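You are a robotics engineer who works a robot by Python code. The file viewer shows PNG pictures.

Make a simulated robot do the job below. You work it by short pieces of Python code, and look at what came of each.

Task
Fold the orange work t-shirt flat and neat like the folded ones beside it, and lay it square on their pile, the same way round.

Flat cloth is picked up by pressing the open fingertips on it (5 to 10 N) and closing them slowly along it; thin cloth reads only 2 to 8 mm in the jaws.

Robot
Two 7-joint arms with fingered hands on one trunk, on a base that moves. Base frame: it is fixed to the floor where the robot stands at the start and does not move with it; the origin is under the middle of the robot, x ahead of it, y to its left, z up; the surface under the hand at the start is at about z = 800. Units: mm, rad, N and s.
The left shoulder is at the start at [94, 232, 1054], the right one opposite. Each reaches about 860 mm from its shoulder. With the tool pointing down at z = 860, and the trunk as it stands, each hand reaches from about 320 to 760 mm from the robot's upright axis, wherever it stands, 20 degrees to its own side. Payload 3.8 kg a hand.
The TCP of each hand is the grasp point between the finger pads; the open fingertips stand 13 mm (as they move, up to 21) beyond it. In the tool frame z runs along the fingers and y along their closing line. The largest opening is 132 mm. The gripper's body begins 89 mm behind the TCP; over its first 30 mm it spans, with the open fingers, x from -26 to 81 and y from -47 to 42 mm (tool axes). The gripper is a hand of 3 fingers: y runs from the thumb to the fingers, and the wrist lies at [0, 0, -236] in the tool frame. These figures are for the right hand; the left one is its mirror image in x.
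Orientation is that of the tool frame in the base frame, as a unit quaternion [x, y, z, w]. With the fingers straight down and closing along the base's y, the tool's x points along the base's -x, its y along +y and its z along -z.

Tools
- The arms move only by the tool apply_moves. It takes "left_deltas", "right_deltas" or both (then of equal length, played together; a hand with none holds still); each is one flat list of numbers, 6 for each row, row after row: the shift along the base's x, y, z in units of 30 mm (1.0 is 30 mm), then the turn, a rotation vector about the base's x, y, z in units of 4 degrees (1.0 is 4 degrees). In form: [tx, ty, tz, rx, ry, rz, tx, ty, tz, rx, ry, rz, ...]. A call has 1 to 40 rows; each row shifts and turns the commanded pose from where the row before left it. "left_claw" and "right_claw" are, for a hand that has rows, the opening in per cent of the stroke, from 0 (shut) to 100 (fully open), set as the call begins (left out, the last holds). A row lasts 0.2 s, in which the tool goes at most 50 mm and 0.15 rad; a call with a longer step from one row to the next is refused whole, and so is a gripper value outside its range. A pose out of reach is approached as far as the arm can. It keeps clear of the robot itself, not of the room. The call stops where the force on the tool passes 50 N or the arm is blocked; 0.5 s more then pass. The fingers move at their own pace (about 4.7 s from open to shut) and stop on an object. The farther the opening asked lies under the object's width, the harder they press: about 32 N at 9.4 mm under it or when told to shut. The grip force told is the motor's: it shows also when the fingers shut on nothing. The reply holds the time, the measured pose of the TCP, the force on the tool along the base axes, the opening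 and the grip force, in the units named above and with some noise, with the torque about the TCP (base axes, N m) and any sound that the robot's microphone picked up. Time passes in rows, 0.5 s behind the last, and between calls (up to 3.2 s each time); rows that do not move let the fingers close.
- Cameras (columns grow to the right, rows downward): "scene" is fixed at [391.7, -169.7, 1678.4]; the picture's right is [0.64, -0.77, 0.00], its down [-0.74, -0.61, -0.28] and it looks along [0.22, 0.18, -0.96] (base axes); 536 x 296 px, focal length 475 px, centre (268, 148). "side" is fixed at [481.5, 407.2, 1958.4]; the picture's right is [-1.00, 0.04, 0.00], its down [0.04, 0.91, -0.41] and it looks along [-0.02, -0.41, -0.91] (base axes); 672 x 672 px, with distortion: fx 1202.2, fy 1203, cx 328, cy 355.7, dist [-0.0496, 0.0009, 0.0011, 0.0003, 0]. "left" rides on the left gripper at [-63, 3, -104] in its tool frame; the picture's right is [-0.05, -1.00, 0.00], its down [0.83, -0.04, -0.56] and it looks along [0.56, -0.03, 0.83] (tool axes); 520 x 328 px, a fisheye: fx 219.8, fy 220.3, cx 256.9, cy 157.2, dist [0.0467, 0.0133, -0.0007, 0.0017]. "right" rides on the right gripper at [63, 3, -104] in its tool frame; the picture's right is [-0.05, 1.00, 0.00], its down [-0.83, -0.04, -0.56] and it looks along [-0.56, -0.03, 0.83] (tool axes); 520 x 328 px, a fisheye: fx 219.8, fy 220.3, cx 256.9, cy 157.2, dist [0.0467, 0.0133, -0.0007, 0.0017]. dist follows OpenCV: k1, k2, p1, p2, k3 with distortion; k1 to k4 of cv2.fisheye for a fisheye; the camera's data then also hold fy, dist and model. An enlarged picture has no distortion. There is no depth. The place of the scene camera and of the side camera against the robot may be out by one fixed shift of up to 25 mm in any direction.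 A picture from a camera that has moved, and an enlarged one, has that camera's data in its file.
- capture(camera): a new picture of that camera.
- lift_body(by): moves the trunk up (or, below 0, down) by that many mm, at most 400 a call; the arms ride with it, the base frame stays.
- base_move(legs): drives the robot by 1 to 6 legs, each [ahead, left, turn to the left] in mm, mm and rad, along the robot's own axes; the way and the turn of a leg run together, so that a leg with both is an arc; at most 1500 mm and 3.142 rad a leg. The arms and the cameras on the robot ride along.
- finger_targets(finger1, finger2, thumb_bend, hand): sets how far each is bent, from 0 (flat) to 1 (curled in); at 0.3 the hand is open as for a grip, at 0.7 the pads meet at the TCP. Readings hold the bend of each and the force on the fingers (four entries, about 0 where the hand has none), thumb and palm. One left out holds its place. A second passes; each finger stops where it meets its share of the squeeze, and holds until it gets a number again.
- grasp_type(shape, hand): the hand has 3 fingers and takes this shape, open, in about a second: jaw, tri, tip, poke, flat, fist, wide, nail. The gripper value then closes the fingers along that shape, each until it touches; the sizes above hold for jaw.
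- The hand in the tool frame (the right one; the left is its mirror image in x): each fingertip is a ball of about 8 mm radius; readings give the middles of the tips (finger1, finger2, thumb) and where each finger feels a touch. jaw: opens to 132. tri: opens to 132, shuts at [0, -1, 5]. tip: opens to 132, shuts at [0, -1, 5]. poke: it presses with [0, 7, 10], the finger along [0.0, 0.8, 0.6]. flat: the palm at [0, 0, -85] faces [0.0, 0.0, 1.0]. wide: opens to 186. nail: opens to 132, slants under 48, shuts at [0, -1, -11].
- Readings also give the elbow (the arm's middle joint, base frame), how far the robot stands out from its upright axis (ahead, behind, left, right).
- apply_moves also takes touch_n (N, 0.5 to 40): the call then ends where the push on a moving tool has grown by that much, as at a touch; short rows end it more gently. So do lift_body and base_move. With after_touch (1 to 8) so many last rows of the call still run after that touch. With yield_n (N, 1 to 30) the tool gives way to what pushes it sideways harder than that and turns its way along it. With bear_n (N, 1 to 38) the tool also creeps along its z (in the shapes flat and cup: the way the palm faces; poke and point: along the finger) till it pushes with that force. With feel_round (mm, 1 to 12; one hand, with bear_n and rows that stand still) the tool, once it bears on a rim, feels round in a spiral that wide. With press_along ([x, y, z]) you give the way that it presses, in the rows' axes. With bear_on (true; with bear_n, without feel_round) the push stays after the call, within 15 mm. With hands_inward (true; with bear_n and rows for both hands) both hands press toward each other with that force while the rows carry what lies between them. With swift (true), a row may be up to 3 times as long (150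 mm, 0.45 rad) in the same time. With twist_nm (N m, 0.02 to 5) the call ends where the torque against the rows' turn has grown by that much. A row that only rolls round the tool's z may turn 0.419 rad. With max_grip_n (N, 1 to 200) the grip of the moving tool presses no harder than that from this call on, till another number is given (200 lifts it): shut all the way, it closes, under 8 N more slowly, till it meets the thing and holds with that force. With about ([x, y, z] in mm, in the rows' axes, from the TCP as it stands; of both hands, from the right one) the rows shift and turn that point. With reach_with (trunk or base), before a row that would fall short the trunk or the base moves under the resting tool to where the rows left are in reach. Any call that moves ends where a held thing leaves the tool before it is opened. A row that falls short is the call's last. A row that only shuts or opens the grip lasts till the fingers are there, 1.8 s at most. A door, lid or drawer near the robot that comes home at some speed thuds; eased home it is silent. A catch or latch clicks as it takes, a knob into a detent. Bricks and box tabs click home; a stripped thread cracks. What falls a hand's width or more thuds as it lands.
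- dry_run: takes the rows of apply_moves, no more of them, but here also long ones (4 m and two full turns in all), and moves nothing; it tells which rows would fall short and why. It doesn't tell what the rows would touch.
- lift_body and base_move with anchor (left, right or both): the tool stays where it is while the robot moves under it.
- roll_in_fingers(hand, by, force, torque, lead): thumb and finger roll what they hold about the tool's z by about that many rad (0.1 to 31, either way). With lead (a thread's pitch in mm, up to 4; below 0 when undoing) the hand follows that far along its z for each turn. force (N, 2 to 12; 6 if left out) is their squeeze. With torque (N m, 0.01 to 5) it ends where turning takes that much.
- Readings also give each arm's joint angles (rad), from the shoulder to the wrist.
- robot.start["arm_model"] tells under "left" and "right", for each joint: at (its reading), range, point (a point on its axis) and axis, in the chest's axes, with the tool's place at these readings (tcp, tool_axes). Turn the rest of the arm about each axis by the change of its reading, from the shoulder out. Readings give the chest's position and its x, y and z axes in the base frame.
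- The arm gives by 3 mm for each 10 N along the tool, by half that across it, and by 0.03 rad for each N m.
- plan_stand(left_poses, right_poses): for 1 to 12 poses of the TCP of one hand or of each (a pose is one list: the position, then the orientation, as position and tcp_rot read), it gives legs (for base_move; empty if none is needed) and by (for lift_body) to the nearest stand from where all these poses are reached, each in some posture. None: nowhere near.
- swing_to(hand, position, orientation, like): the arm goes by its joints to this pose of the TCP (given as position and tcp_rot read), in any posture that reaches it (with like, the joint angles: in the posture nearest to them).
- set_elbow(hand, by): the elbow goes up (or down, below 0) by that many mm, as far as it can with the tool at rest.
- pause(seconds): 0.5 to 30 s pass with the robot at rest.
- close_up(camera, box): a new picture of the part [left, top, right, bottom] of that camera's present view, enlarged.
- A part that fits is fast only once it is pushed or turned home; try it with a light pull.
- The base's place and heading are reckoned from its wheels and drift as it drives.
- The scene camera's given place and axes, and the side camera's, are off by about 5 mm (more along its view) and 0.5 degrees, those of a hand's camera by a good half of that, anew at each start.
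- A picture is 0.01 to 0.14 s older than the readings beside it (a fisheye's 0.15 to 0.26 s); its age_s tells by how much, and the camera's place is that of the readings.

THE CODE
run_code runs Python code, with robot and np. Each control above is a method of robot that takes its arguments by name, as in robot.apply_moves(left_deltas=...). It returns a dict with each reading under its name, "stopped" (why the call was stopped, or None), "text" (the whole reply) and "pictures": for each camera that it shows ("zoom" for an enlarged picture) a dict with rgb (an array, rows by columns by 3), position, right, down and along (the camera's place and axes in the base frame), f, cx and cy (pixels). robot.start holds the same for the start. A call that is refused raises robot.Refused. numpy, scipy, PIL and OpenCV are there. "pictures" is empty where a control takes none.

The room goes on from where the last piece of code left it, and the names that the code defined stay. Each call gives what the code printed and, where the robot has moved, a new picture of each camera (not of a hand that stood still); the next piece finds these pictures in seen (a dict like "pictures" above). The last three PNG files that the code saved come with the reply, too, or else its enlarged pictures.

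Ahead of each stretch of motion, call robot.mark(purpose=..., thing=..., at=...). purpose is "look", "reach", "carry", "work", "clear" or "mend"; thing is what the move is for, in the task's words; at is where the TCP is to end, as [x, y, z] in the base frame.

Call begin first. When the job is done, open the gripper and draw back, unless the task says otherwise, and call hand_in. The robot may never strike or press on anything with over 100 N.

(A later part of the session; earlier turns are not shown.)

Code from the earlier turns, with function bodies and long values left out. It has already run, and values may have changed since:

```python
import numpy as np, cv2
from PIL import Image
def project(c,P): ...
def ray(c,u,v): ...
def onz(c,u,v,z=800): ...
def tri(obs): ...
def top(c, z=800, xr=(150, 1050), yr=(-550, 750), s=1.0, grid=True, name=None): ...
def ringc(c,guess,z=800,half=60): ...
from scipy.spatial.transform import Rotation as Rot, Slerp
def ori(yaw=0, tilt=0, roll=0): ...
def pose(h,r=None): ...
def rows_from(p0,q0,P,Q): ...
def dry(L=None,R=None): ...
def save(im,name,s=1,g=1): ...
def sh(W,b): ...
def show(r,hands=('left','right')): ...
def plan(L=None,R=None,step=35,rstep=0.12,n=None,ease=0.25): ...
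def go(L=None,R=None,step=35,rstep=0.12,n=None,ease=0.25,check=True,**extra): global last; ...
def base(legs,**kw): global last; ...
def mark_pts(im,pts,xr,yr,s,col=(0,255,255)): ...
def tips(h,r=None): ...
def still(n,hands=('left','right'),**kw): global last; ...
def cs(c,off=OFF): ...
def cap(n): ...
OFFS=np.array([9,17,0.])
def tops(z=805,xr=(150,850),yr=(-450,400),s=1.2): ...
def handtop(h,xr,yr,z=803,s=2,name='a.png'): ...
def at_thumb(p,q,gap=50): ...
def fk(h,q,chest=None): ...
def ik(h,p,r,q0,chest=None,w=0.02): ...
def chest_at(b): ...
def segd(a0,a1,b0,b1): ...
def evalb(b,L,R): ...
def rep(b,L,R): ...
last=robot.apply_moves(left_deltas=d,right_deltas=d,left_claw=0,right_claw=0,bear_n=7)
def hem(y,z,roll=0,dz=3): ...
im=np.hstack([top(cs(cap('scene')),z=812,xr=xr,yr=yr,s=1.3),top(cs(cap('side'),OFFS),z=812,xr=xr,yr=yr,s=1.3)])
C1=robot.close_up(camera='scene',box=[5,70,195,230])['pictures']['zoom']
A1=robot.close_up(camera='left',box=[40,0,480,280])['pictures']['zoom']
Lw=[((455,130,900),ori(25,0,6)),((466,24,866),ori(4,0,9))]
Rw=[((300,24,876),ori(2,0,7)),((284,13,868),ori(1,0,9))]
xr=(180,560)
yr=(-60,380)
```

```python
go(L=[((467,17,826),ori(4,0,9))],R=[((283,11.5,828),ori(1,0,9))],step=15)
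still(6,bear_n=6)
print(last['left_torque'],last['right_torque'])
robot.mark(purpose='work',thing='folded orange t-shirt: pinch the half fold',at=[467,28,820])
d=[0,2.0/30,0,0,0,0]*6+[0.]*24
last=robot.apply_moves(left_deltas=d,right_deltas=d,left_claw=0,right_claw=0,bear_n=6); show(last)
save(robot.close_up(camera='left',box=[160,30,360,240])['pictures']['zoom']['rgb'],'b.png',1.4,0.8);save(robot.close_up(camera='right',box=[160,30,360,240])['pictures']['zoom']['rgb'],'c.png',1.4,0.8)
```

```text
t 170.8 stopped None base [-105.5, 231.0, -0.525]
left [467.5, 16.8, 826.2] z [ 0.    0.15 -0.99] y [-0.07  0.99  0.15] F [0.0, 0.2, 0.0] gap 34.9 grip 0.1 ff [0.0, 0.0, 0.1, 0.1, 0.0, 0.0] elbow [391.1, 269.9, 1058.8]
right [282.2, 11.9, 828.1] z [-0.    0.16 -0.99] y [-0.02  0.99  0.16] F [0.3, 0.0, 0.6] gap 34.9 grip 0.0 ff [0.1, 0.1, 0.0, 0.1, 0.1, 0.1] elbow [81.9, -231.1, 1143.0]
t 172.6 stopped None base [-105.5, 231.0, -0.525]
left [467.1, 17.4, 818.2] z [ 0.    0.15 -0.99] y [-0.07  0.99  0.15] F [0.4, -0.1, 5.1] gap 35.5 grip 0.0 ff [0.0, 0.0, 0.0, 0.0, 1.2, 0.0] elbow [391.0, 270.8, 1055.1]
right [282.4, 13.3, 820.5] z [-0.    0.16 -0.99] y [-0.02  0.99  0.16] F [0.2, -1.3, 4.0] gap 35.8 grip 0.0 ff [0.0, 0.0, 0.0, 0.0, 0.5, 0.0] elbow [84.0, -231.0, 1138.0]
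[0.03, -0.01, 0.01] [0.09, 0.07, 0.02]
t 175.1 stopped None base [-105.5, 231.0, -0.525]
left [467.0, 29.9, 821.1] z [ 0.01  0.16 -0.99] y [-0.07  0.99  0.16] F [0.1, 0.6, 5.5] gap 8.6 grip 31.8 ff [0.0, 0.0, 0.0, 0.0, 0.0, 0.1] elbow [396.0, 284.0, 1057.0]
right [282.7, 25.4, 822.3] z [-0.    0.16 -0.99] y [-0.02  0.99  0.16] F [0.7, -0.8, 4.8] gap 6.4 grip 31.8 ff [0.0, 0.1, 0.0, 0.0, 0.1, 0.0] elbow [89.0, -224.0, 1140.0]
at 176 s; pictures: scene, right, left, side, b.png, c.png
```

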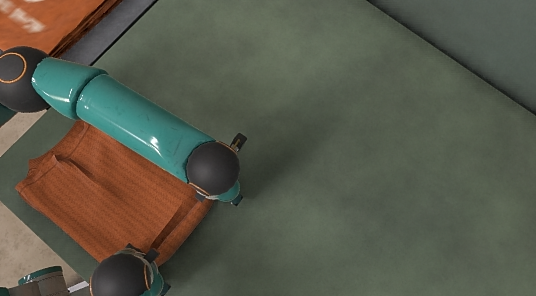

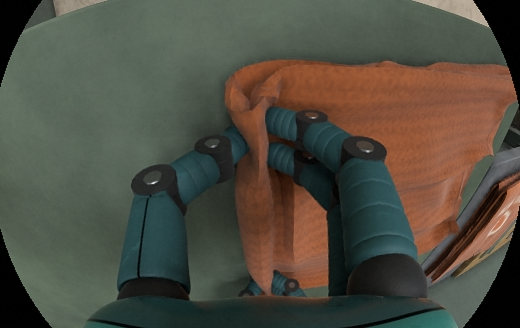

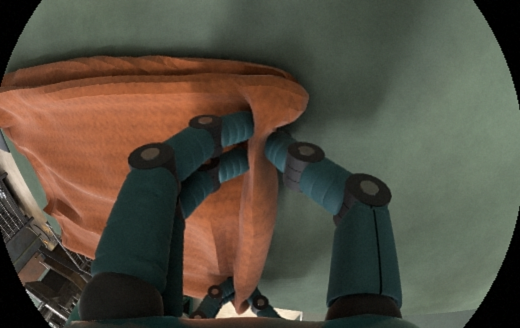

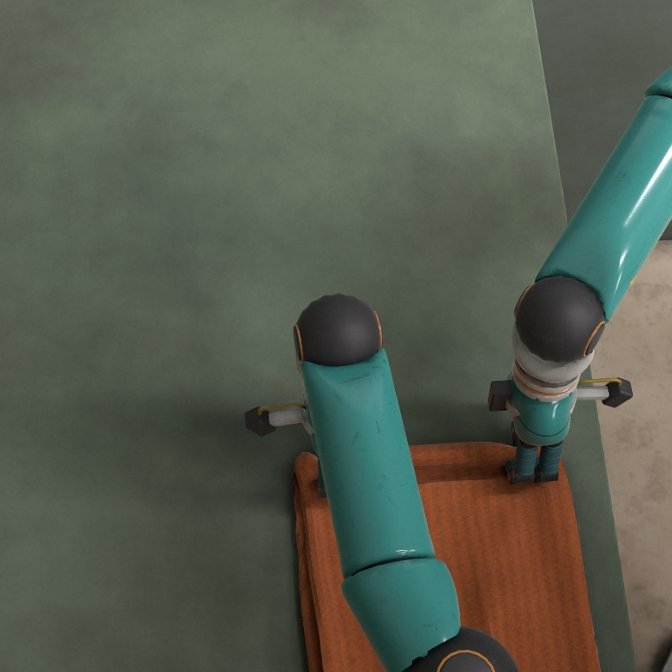

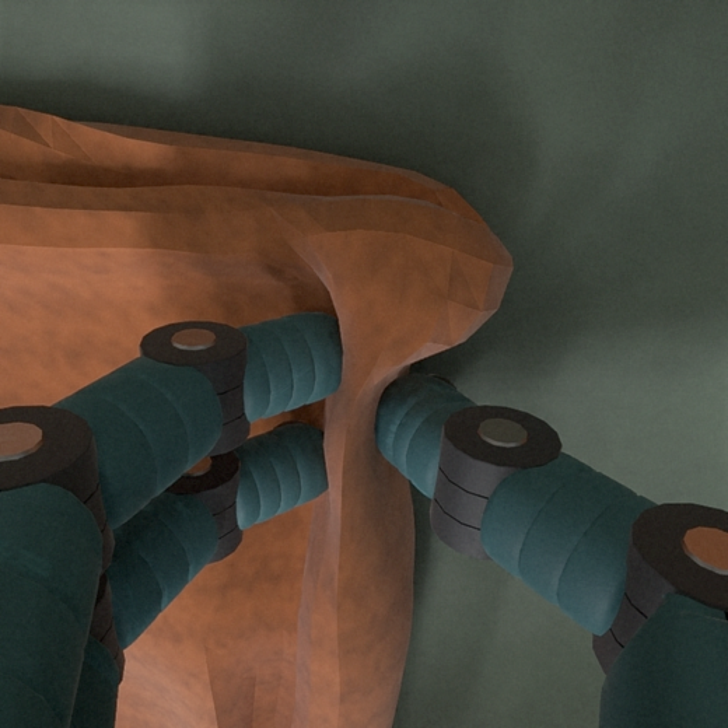

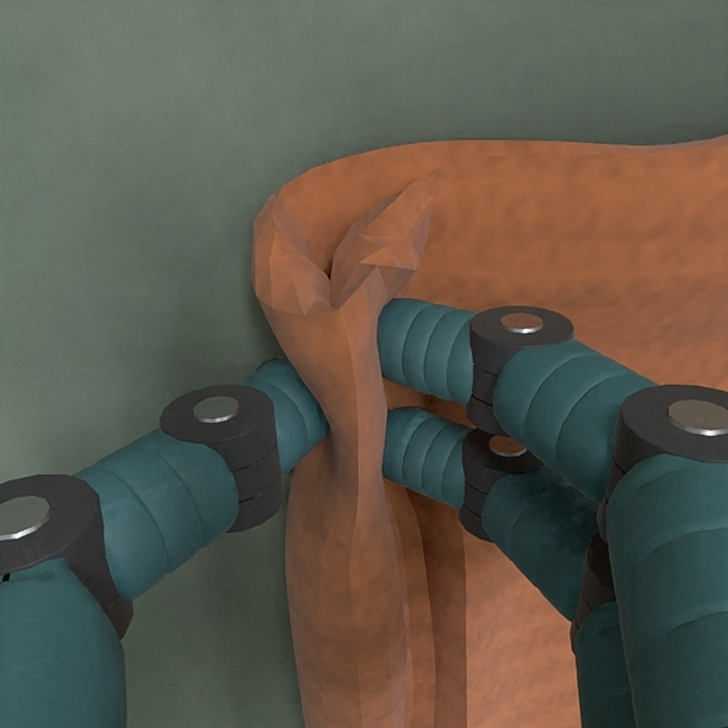

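```python
print('side table foot',onz(A1,528/1.9,218/1.9,0).round(0),'rack foot',onz(A1,85/1.9,65/1.9,0).round(0))
pl,ql=pose('left');pr,qr=pose('right'); half=(np.linalg.norm((pl-pr)[:2])+2)/2; a0=np.degrees(np.arctan2(*(pl-pr)[[1,0]])); print(half,a0)
def pk(c,ang,tilt,dz=1.5):
    # packet held at centre c; ang: direction right->left hand (deg); tilt: fingers lean to the print side
    u=np.array([np.cos(np.radians(ang)),np.sin(np.radians(ang)),0]); q=Rot.from_euler('z',ang,degrees=True)*ori(0,0,-tilt)
    c=np.array(c,float); return (c+half*u-[0,0,dz],q),(c-half*u+[0,0,dz],q)
def gopk(W,**kw): return go(L=[w[0] for w in W],R=[w[1] for w in W],**kw)
W=[pk((374,36,865),a0,-9),pk((370,90,980),a0,-5),pk((365,160,1110),a0,5),pk((365,180,1200),a0+3,15)]
W2=[pk((400,110,1220),30,25),pk((372,-45,1220),60,35)]
print(dry([w[0] for w in W+W2],[w[1] for w in W+W2]))
```

```text
side table foot [419. 824.   0.] rack foot [-681.  962.   -0.]
93.17746470802938 1.3986966282777467
right hand would fall short: row 4, 5 (row 4: joint 1, 6 at its end (1 is at the shoulder); short by 32.0 mm and 0.07 rad; another posture of the arm reaches the last pose; with reach_with the robot looks for a place from which the rows are in reach)
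left fingertips at the last pose, as now bent (base frame): [[422.0, 47.0, 1207.0], [408.0, 28.0, 1207.0], [430.0, 29.0, 1221.0]]
right fingertips at the last pose, as now bent (base frame): [[315.0, -134.0, 1211.0], [327.0, -113.0, 1210.0], [336.0, -132.0, 1223.0]]
at 176 s; pictures: scene, side
```

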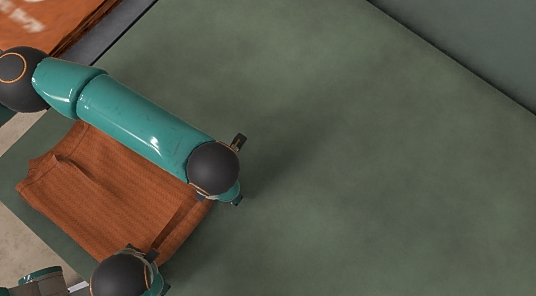

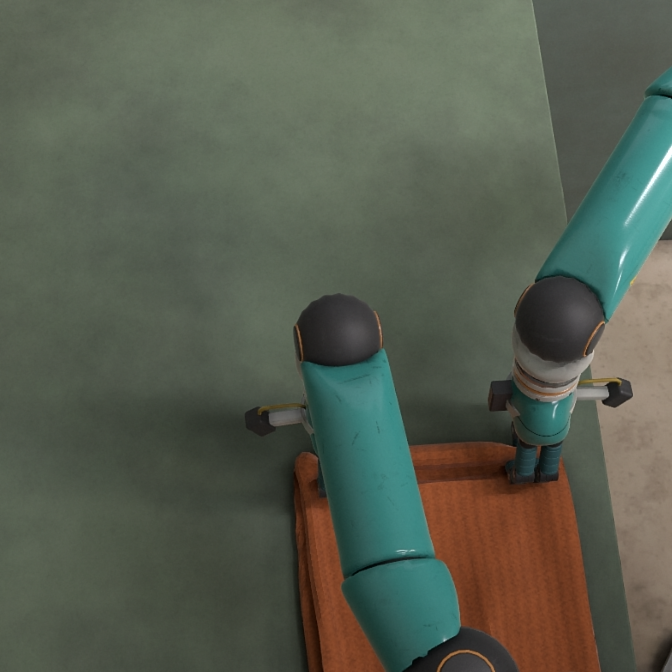

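```python
W=[pk((374,36,865),a0,-9),pk((374,70,980),a0,-4),pk((385,70,1110),10,10),pk((392,25,1195),34,28),pk((380,-50,1215),60,40)]
t=robot.dry_run(**plan([w[0] for w in W],[w[1] for w in W],step=22,rstep=0.09))['text']; print(t)
if t.startswith('every'):
    robot.mark(purpose='carry',thing='folded orange t-shirt to the pile',at=[420,690,870])
    gopk(W,step=22,rstep=0.09)
    save(robot.close_up(camera='left',box=[0,0,520,328])['pictures']['zoom']['rgb'],'b.png',1.6,0.8);save(robot.close_up(camera='right',box=[0,0,520,328])['pictures']['zoom']['rgb'],'c.png',1.6,0.8)
```

```text
every row is in reach
left fingertips at the last pose, as now bent (base frame): [[431.0, 42.0, 1202.0], [417.0, 22.0, 1202.0], [438.0, 24.0, 1217.0]]
right fingertips at the last pose, as now bent (base frame): [[324.0, -139.0, 1206.0], [336.0, -119.0, 1205.0], [344.0, -137.0, 1219.0]]
t 182.2 stopped None base [-105.5, 231.0, -0.525]
left [426.8, 30.0, 1210.2] z [ 0.56 -0.33 -0.76] y [-0.66  0.38 -0.64] F [-0.1, 0.0, -1.0] gap 7.7 grip 32.0 ff [0.0, 0.1, 0.0, 0.0, 0.0, 0.0] elbow [343.1, 369.9, 1256.1]
right [333.4, -130.9, 1214.1] z [ 0.56 -0.32 -0.77] y [-0.67  0.38 -0.64] F [0.4, 0.7, -0.2] gap 6.1 grip 31.6 ff [0.0, 0.0, 0.0, 0.0, 0.0, 0.0] elbow [-12.9, -221.1, 1271.7]
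at 183 s; pictures: scene, right, left, side, b.png, c.png
```

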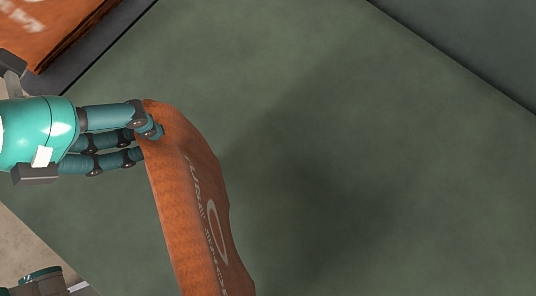

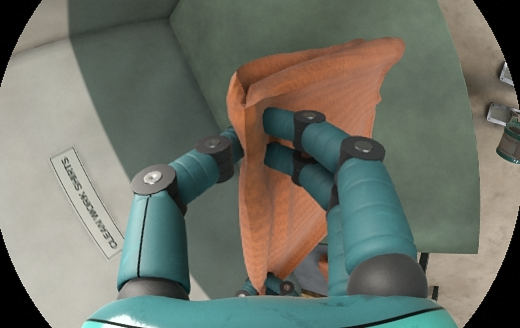

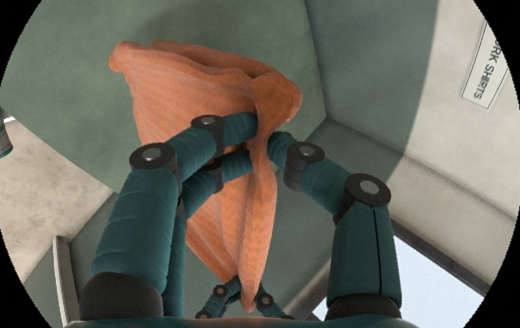

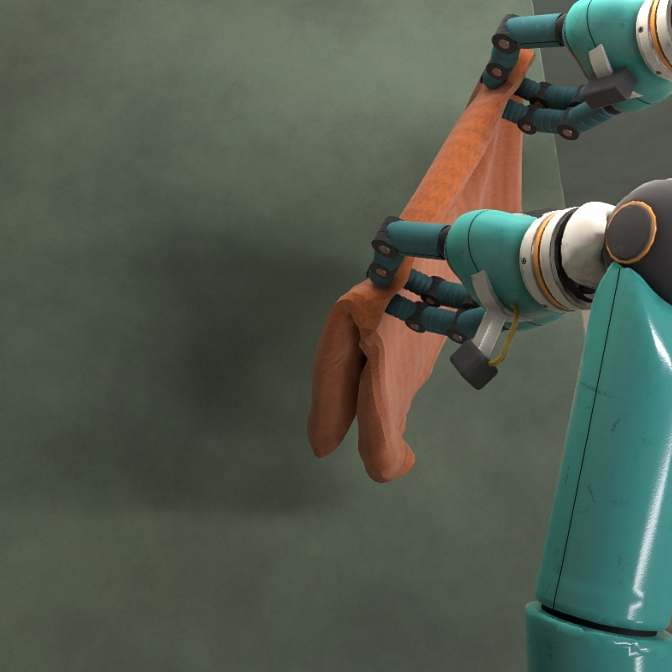

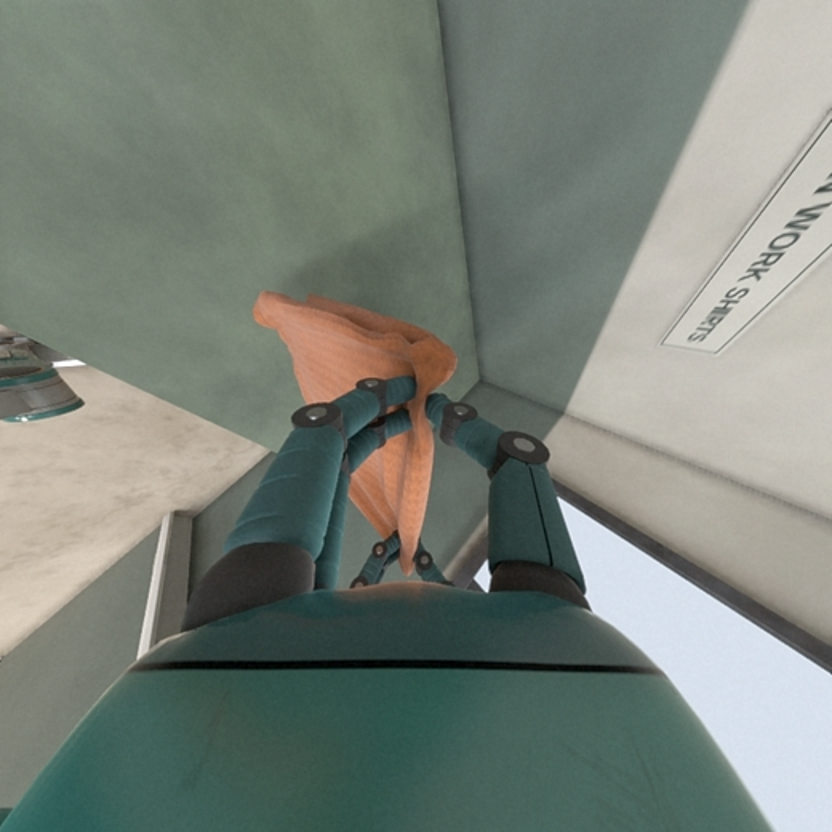

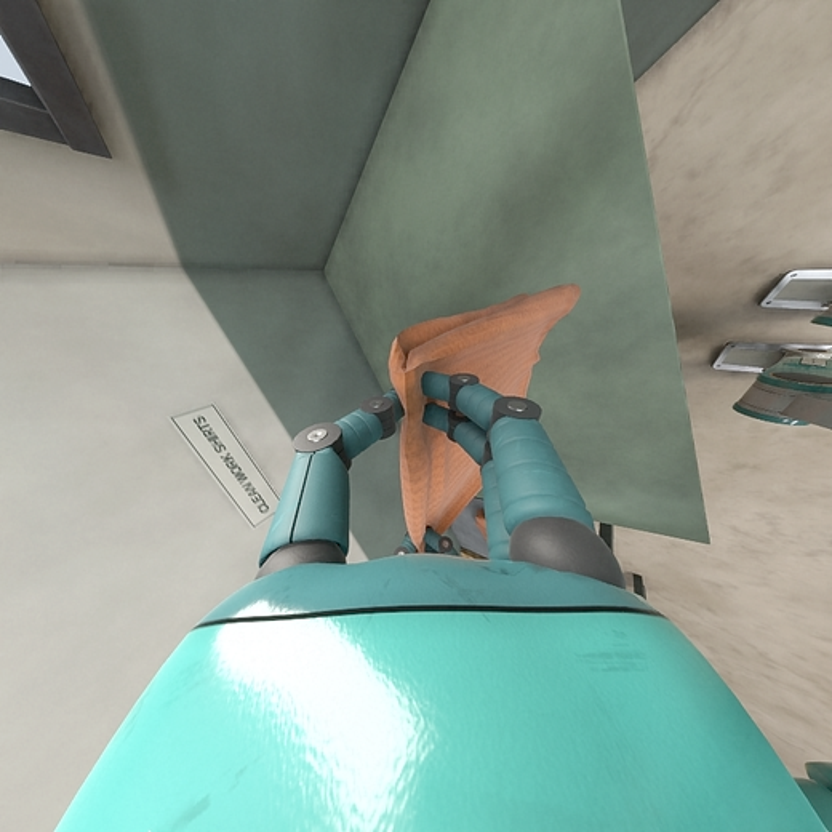

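```python
sd=cs(cap('side'),OFFS); lc=cap('left'); rc=cap('right'); sc=cs(cap('scene'))
print('hem corner',tri([(sd,385,478),(lc,120,46)]),tri([(sd,412,460),(lc,110,64)]))
print('shoulder corner',tri([(sd,318,455),(lc,157,41)]))
print('right hem',tri([(sd,520,140),(rc,402,42)]))
D=robot.close_up(camera='side',box=[270,250,510,490])['pictures']['zoom']; save(D['rgb'],'a.png',1.3,0.7)
save(robot.close_up(camera='left',box=[80,10,320,200])['pictures']['zoom']['rgb'],'b.png',1.6,0.8);save(robot.close_up(camera='right',box=[210,10,440,200])['pictures']['zoom']['rgb'],'c.png',1.6,0.8)
```

```text
hem corner (array([425.54765559,  76.932769  , 914.54672775]), [np.float64(2.8), np.float64(2.8)]) (array([398.69315694,  65.65492334, 924.43361653]), [np.float64(0.5), np.float64(0.5)])
shoulder corner (array([484.37459442,  40.98376393, 884.35278296]), [np.float64(2.3), np.float64(2.3)])
right hem (array([ 279.65878363, -162.4056253 , 1078.40249826]), [np.float64(18.3), np.float64(18.3)])
at 183 s; pictures: a.png, b.png, c.png
```

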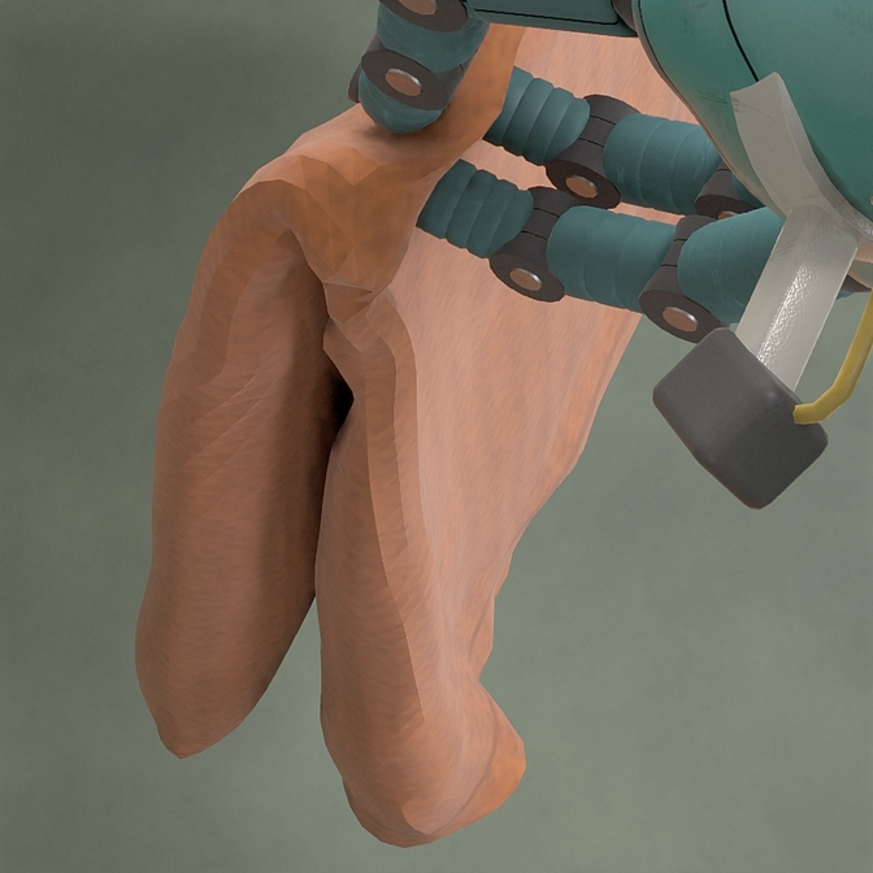

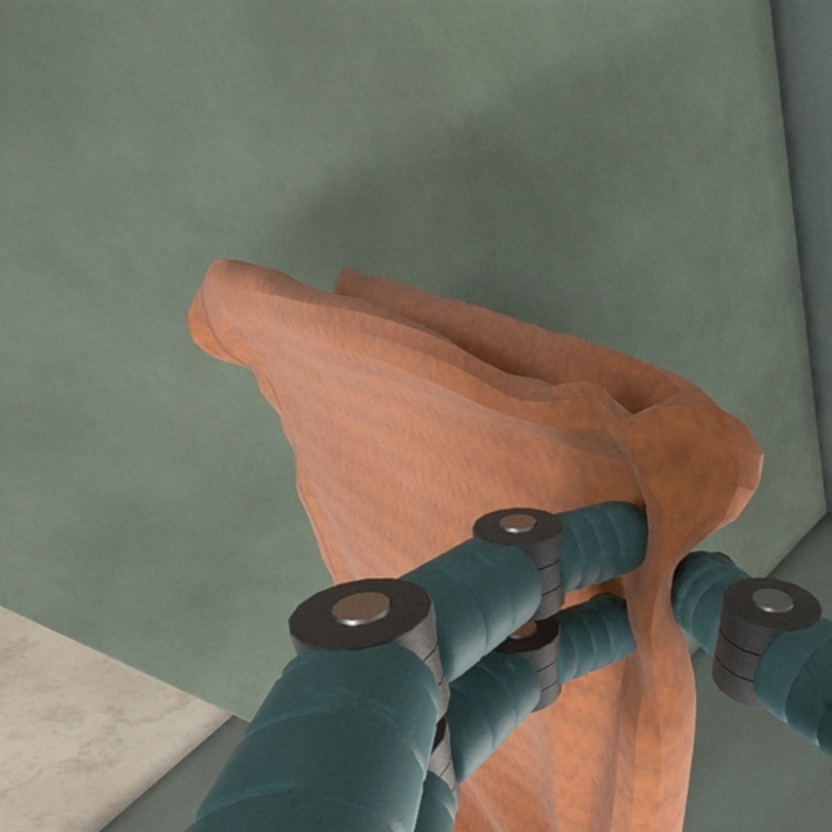

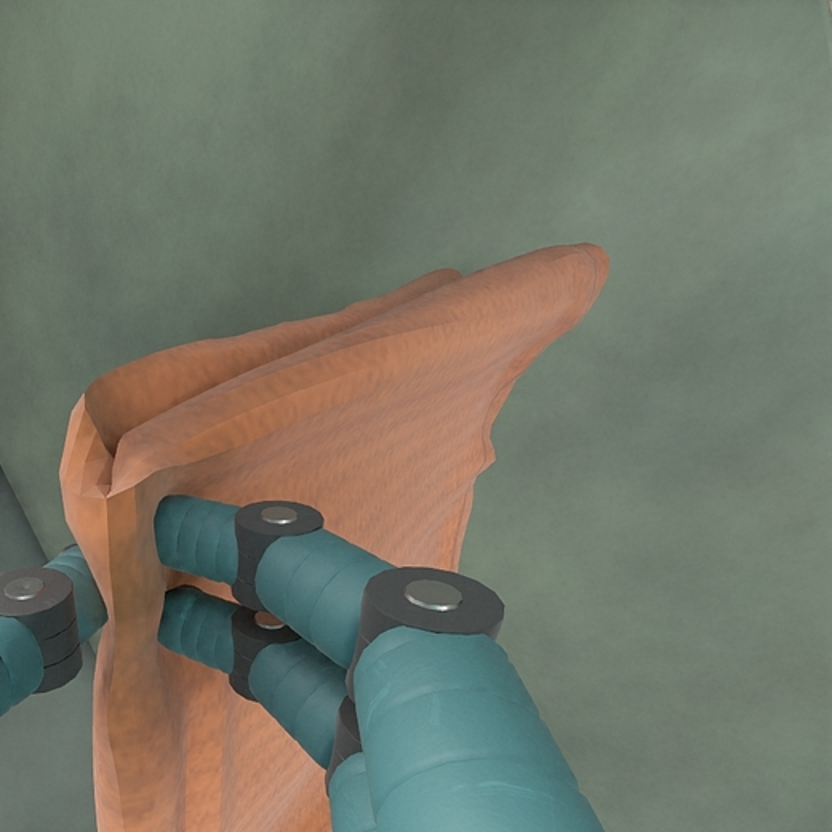

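```python
def emu(W,b):
    bx,by,th=last['robot x, y, heading']; Rz=Rot.from_euler('z',th-b[2])
    f=lambda w:(Rz.apply(np.array(w[0])-[b[0],b[1],0])+[bx,by,0],Rz*w[1])
    return [f(w[0]) for w in W],[f(w[1]) for w in W]
LAY=[pk((760,596,1210),89,52),pk((755,596,1150),89,52),pk((720,596,1108),89,50),pk((600,596,1003),89,42),pk((480,596,905),89,33),pk((440,596,875),89,28),pk((418,596,860),89,26),pk((405,596,900),89,20)]
for bx in (10,-10):
    print(bx,dry(*emu(LAY,(bx,596,0)))[:330])
```

```text
10 every row is in reach
left fingertips at the last pose, as now bent (base frame): [[288.0, 125.0, 893.0], [275.0, 105.0, 893.0], [297.0, 106.0, 901.0]]
right fingertips at the last pose, as now bent (base frame): [[177.0, -54.0, 895.0], [189.0, -33.0, 895.0], [199.0, -54.0, 902.0]]
-10 every row is in reach
left fingertips at the last pose, as now bent (base frame): [[305.0, 115.0, 893.0], [292.0, 95.0, 893.0], [314.0, 96.0, 901.0]]
right fingertips at the last pose, as now bent (base frame): [[195.0, -64.0, 895.0], [206.0, -43.0, 895.0], [217.0, -64.0, 902.0]]
at 183 s; pictures: scene, side
```

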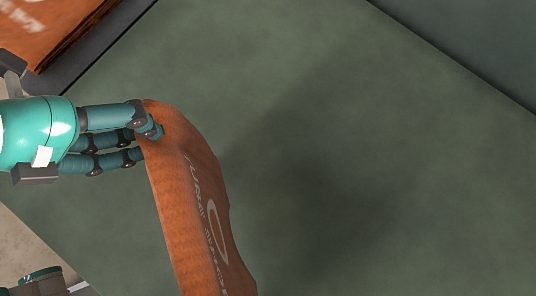

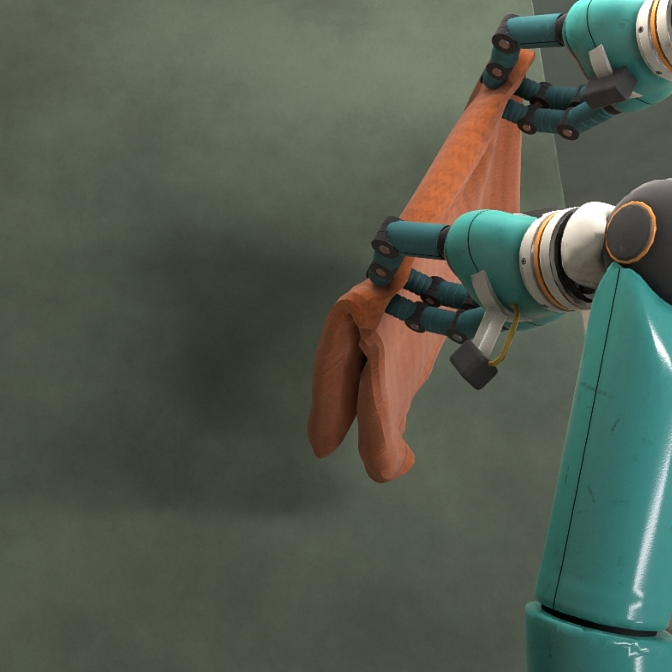

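```python
base([[3,383,0.525]])
gopk([pk((660,596,1225),89,47),pk((758,596,1215),89,52)],step=20)
ZL2=robot.close_up(camera='left',box=[0,0,520,328])['pictures']['zoom']; ZR2=robot.close_up(camera='right',box=[0,0,520,328])['pictures']['zoom']
xr=(330,850);yr=(380,830)
im=np.hstack([top(ZL2,z=833,xr=xr,yr=yr,s=1.5),top(ZR2,z=835,xr=xr,yr=yr,s=1.5)]); Image.fromarray(im).save('a.png')
save(ZL2['rgb'],'b.png',1.7,0.8);save(ZR2['rgb'],'c.png',1.7,0.8)
```

```text
t 188.8 stopped stopped in leg 1: the robot was blocked (the scanner: something stands in the base's way); the commanded pose is now the measured one base [-58.4, 340.0, -0.352]
left [505.1, 231.5, 1210.1] z [ 0.6  -0.22 -0.77] y [-0.72  0.27 -0.64] F [-0.4, 0.2, -0.9] gap 7.7 grip 32.6 ff [0.0, 0.1, 0.0, 0.0, 0.0, 0.0] elbow [365.0, 552.0, 1256.1]
right [441.1, 57.1, 1213.9] z [ 0.61 -0.22 -0.76] y [-0.72  0.26 -0.64] F [0.3, 0.4, -0.2] gap 6.1 grip 32.4 ff [0.0, 0.0, 0.1, 0.0, 0.1, 0.0] elbow [114.1, -92.0, 1271.1]
NOT MOVED: right hand would fall short: row 18, 19, 20, 21, 22, 23, 24, 25, 26, 27, 28, 29, 30, 31, 32, 33, 34, 35, 36, 37 (row 18: joint 1 at its end (1 is at the shoulder); short by 21.0 mm and 0.017 rad; no clear posture reaches the last pose from here; it does with the base 318.0 mm ahead and 318.0 to the left; with reach_with the robot looks for a place from which the rows are in reach)
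left fingertips at the last pose, as now bent (base frame): [[760.0, 701.0, 1207.0], [759.0, 677.0, 1206.0], [770.0, 689.0, 1223.0]]
right fingertips at the last pose, as now bent (base frame): [[754.0, 491.0, 1208.0], [754.0, 515.0, 1207.0], [767.0, 503.0, 1224.0]]
Traceback (most recent call last):
  File "code71", line 3, in <module>
    gopk([pk((660,596,1225),89,47),pk((758,596,1215),89,52)],step=20)
    ~~~~^^^^^^^^^^^^^^^^^^^^^^^^^^^^^^^^^^^^^^^^^^^^^^^^^^^^^^^^^^^^^
  File "code67", line 8, in gopk
    def gopk(W,**kw): return go(L=[w[0] for w in W],R=[w[1] for w in W],**kw)
                             ~~^^^^^^^^^^^^^^^^^^^^^^^^^^^^^^^^^^^^^^^^^^^^^^
  File "code9", line 32, in go
    if not t.startswith('every'): print('NOT MOVED:',t); raise RuntimeError('out of reach')
                                                         ^^^^^^^^^^^^^^^^^^^^^^^^^^^^^^^^^^
RuntimeError: out of reach
at 189 s; pictures: scene, right, left, side
```

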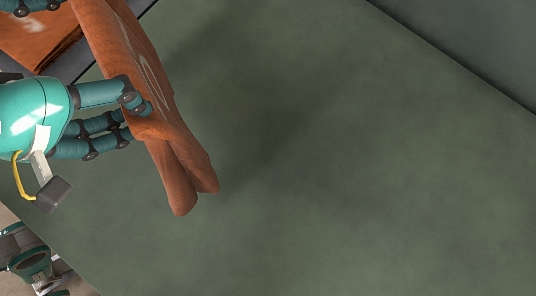

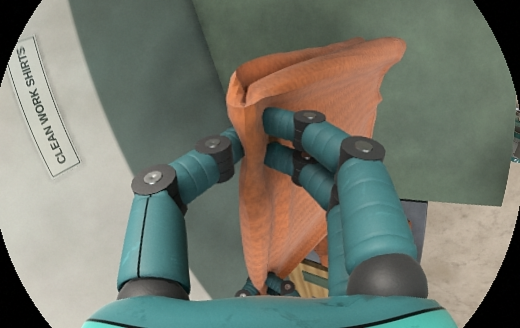

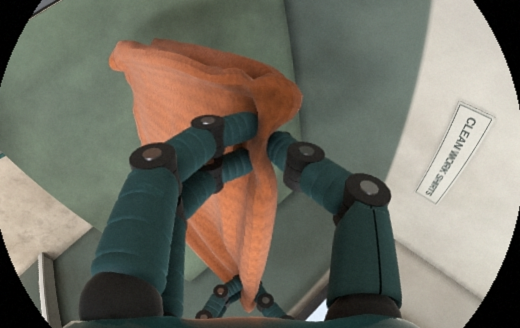

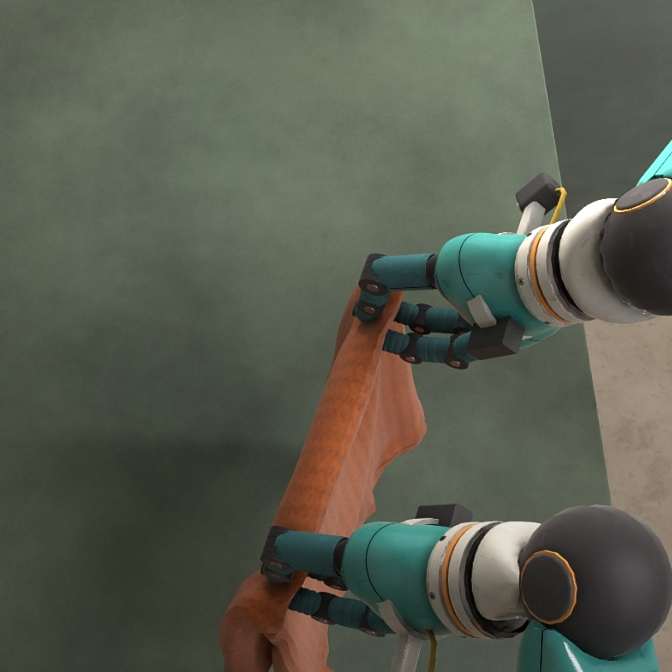

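```python
print(last['text'][:300]); print(last['stands out'])
ZL2=robot.close_up(camera='left',box=[0,0,520,328])['pictures']['zoom']; ZR2=robot.close_up(camera='right',box=[0,0,520,328])['pictures']['zoom']
save(ZL2['rgb'],'b.png',1.8,0.8);save(ZR2['rgb'],'c.png',1.8,0.8)
Cc=robot.close_up(camera='scene',box=[0,150,160,296])['pictures']['zoom'];save(Cc['rgb'],'a.png',1.8,0.8)
```

```text
clock: 188.8
left_position: [505.1, 231.5, 1210.1]
left_tcp_rot: [-0.537, 0.771, -0.281, 0.195]
left_force: [-0.4, 0.2, -0.9]
left_torque: [-0.04, -0.08, -0.07]
left_finger_gap: 7.7
left_finger_force: 32.6
left_shape: jaw
left_bend: [0.71, 0.71, 0.66]
left_finger forces: [0.0, 0.1, 0.0, 0.0, 0.0, 0.
[590.0, 280.0, 410.0, 410.0]
at 189 s; pictures: b.png, c.png, a.png
```

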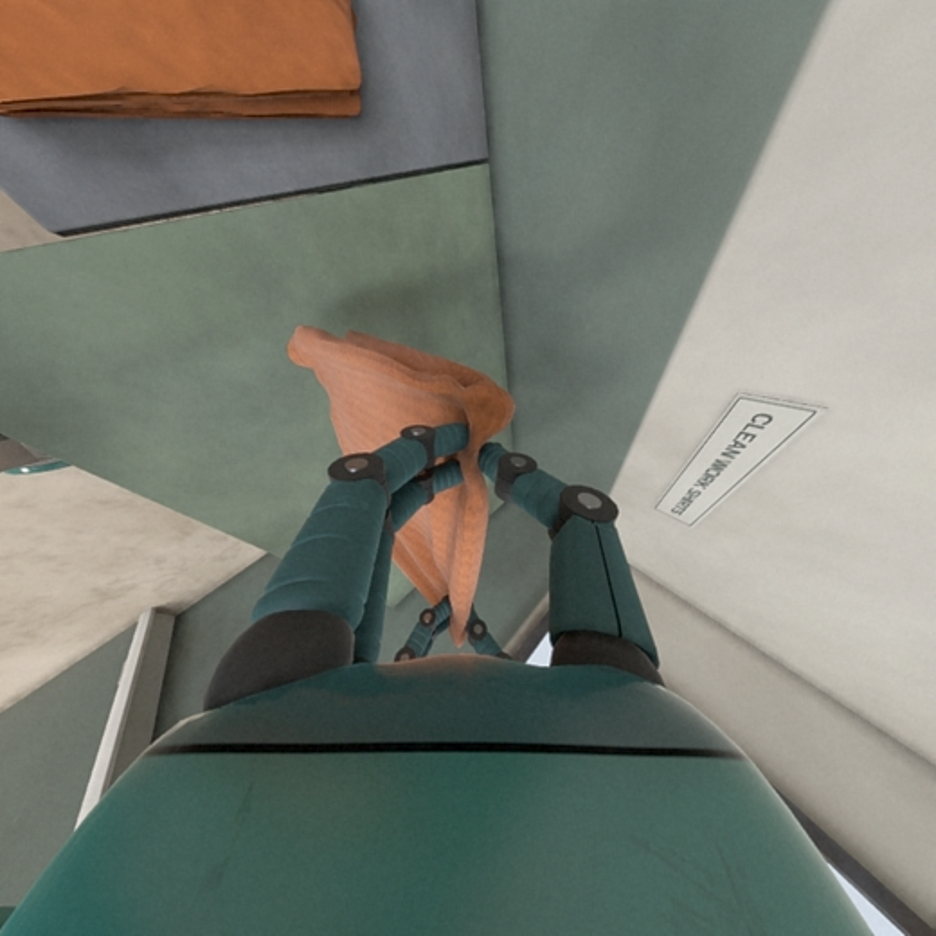

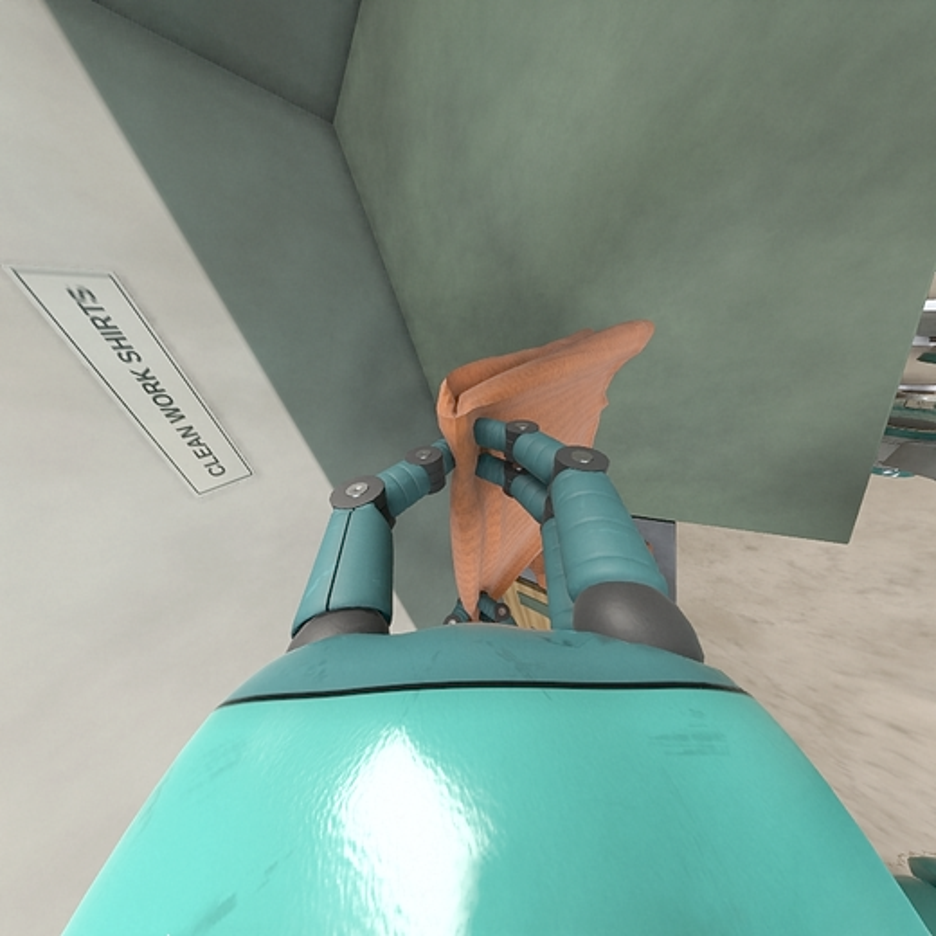

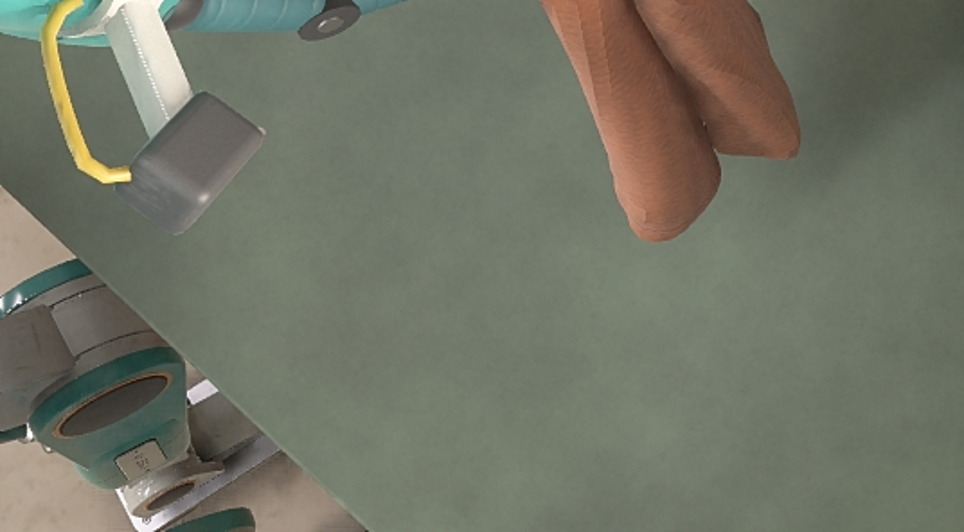

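```python
robot.mark(purpose='carry',thing='folded orange t-shirt to the pile',at=[420,690,870])
base([[-70,160,0.352],[88,88,0]])
```

```text
t 192.3 stopped None base [-8.5, 589.1, -0.0]
left [558.8, 680.0, 1209.9] z [ 0.64 -0.01 -0.77] y [-0.77  0.   -0.64] F [0.2, 0.3, -0.7] gap 8.0 grip 31.9 ff [0.0, 0.1, 0.1, 0.1, 0.1, 0.0] elbow [317.8, 933.0, 1255.9]
right [557.9, 494.4, 1213.9] z [ 0.65 -0.   -0.76] y [-0.76  0.   -0.65] F [0.1, 1.3, -0.4] gap 6.1 grip 32.2 ff [0.1, 0.0, 0.1, 0.0, 0.1, 0.1] elbow [301.0, 243.1, 1270.9]
at 192 s; pictures: scene, right, left, side
```

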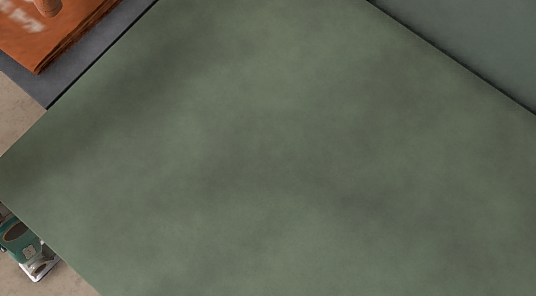

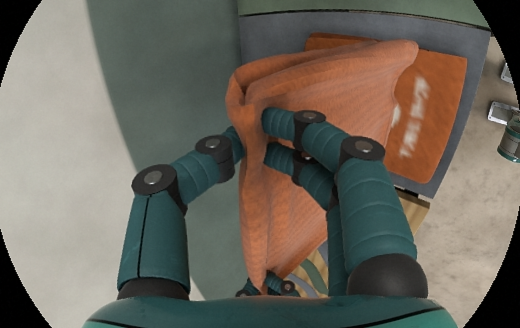

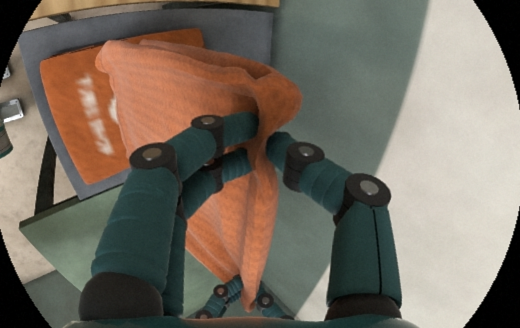

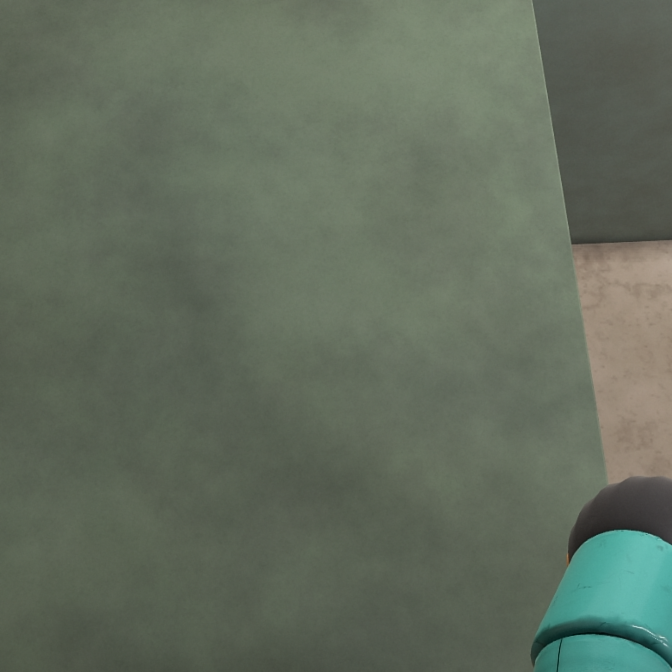

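```python
lc=cap('left'); rc=cap('right')
ZL2=robot.close_up(camera='left',box=[0,0,260,220])['pictures']['zoom']; ZR2=robot.close_up(camera='right',box=[260,0,520,220])['pictures']['zoom']
save(ZL2['rgb'],'b.png',1.8,0.8);save(ZR2['rgb'],'c.png',1.8,0.8)
xr=(330,850);yr=(380,830)
im=np.hstack([top(ZL2,z=830,xr=xr,yr=yr,s=1.6),top(ZR2,z=832,xr=xr,yr=yr,s=1.6)]); Image.fromarray(im).save('a.png')
```

```text
at 195 s; pictures: b.png, c.png, a.png
```

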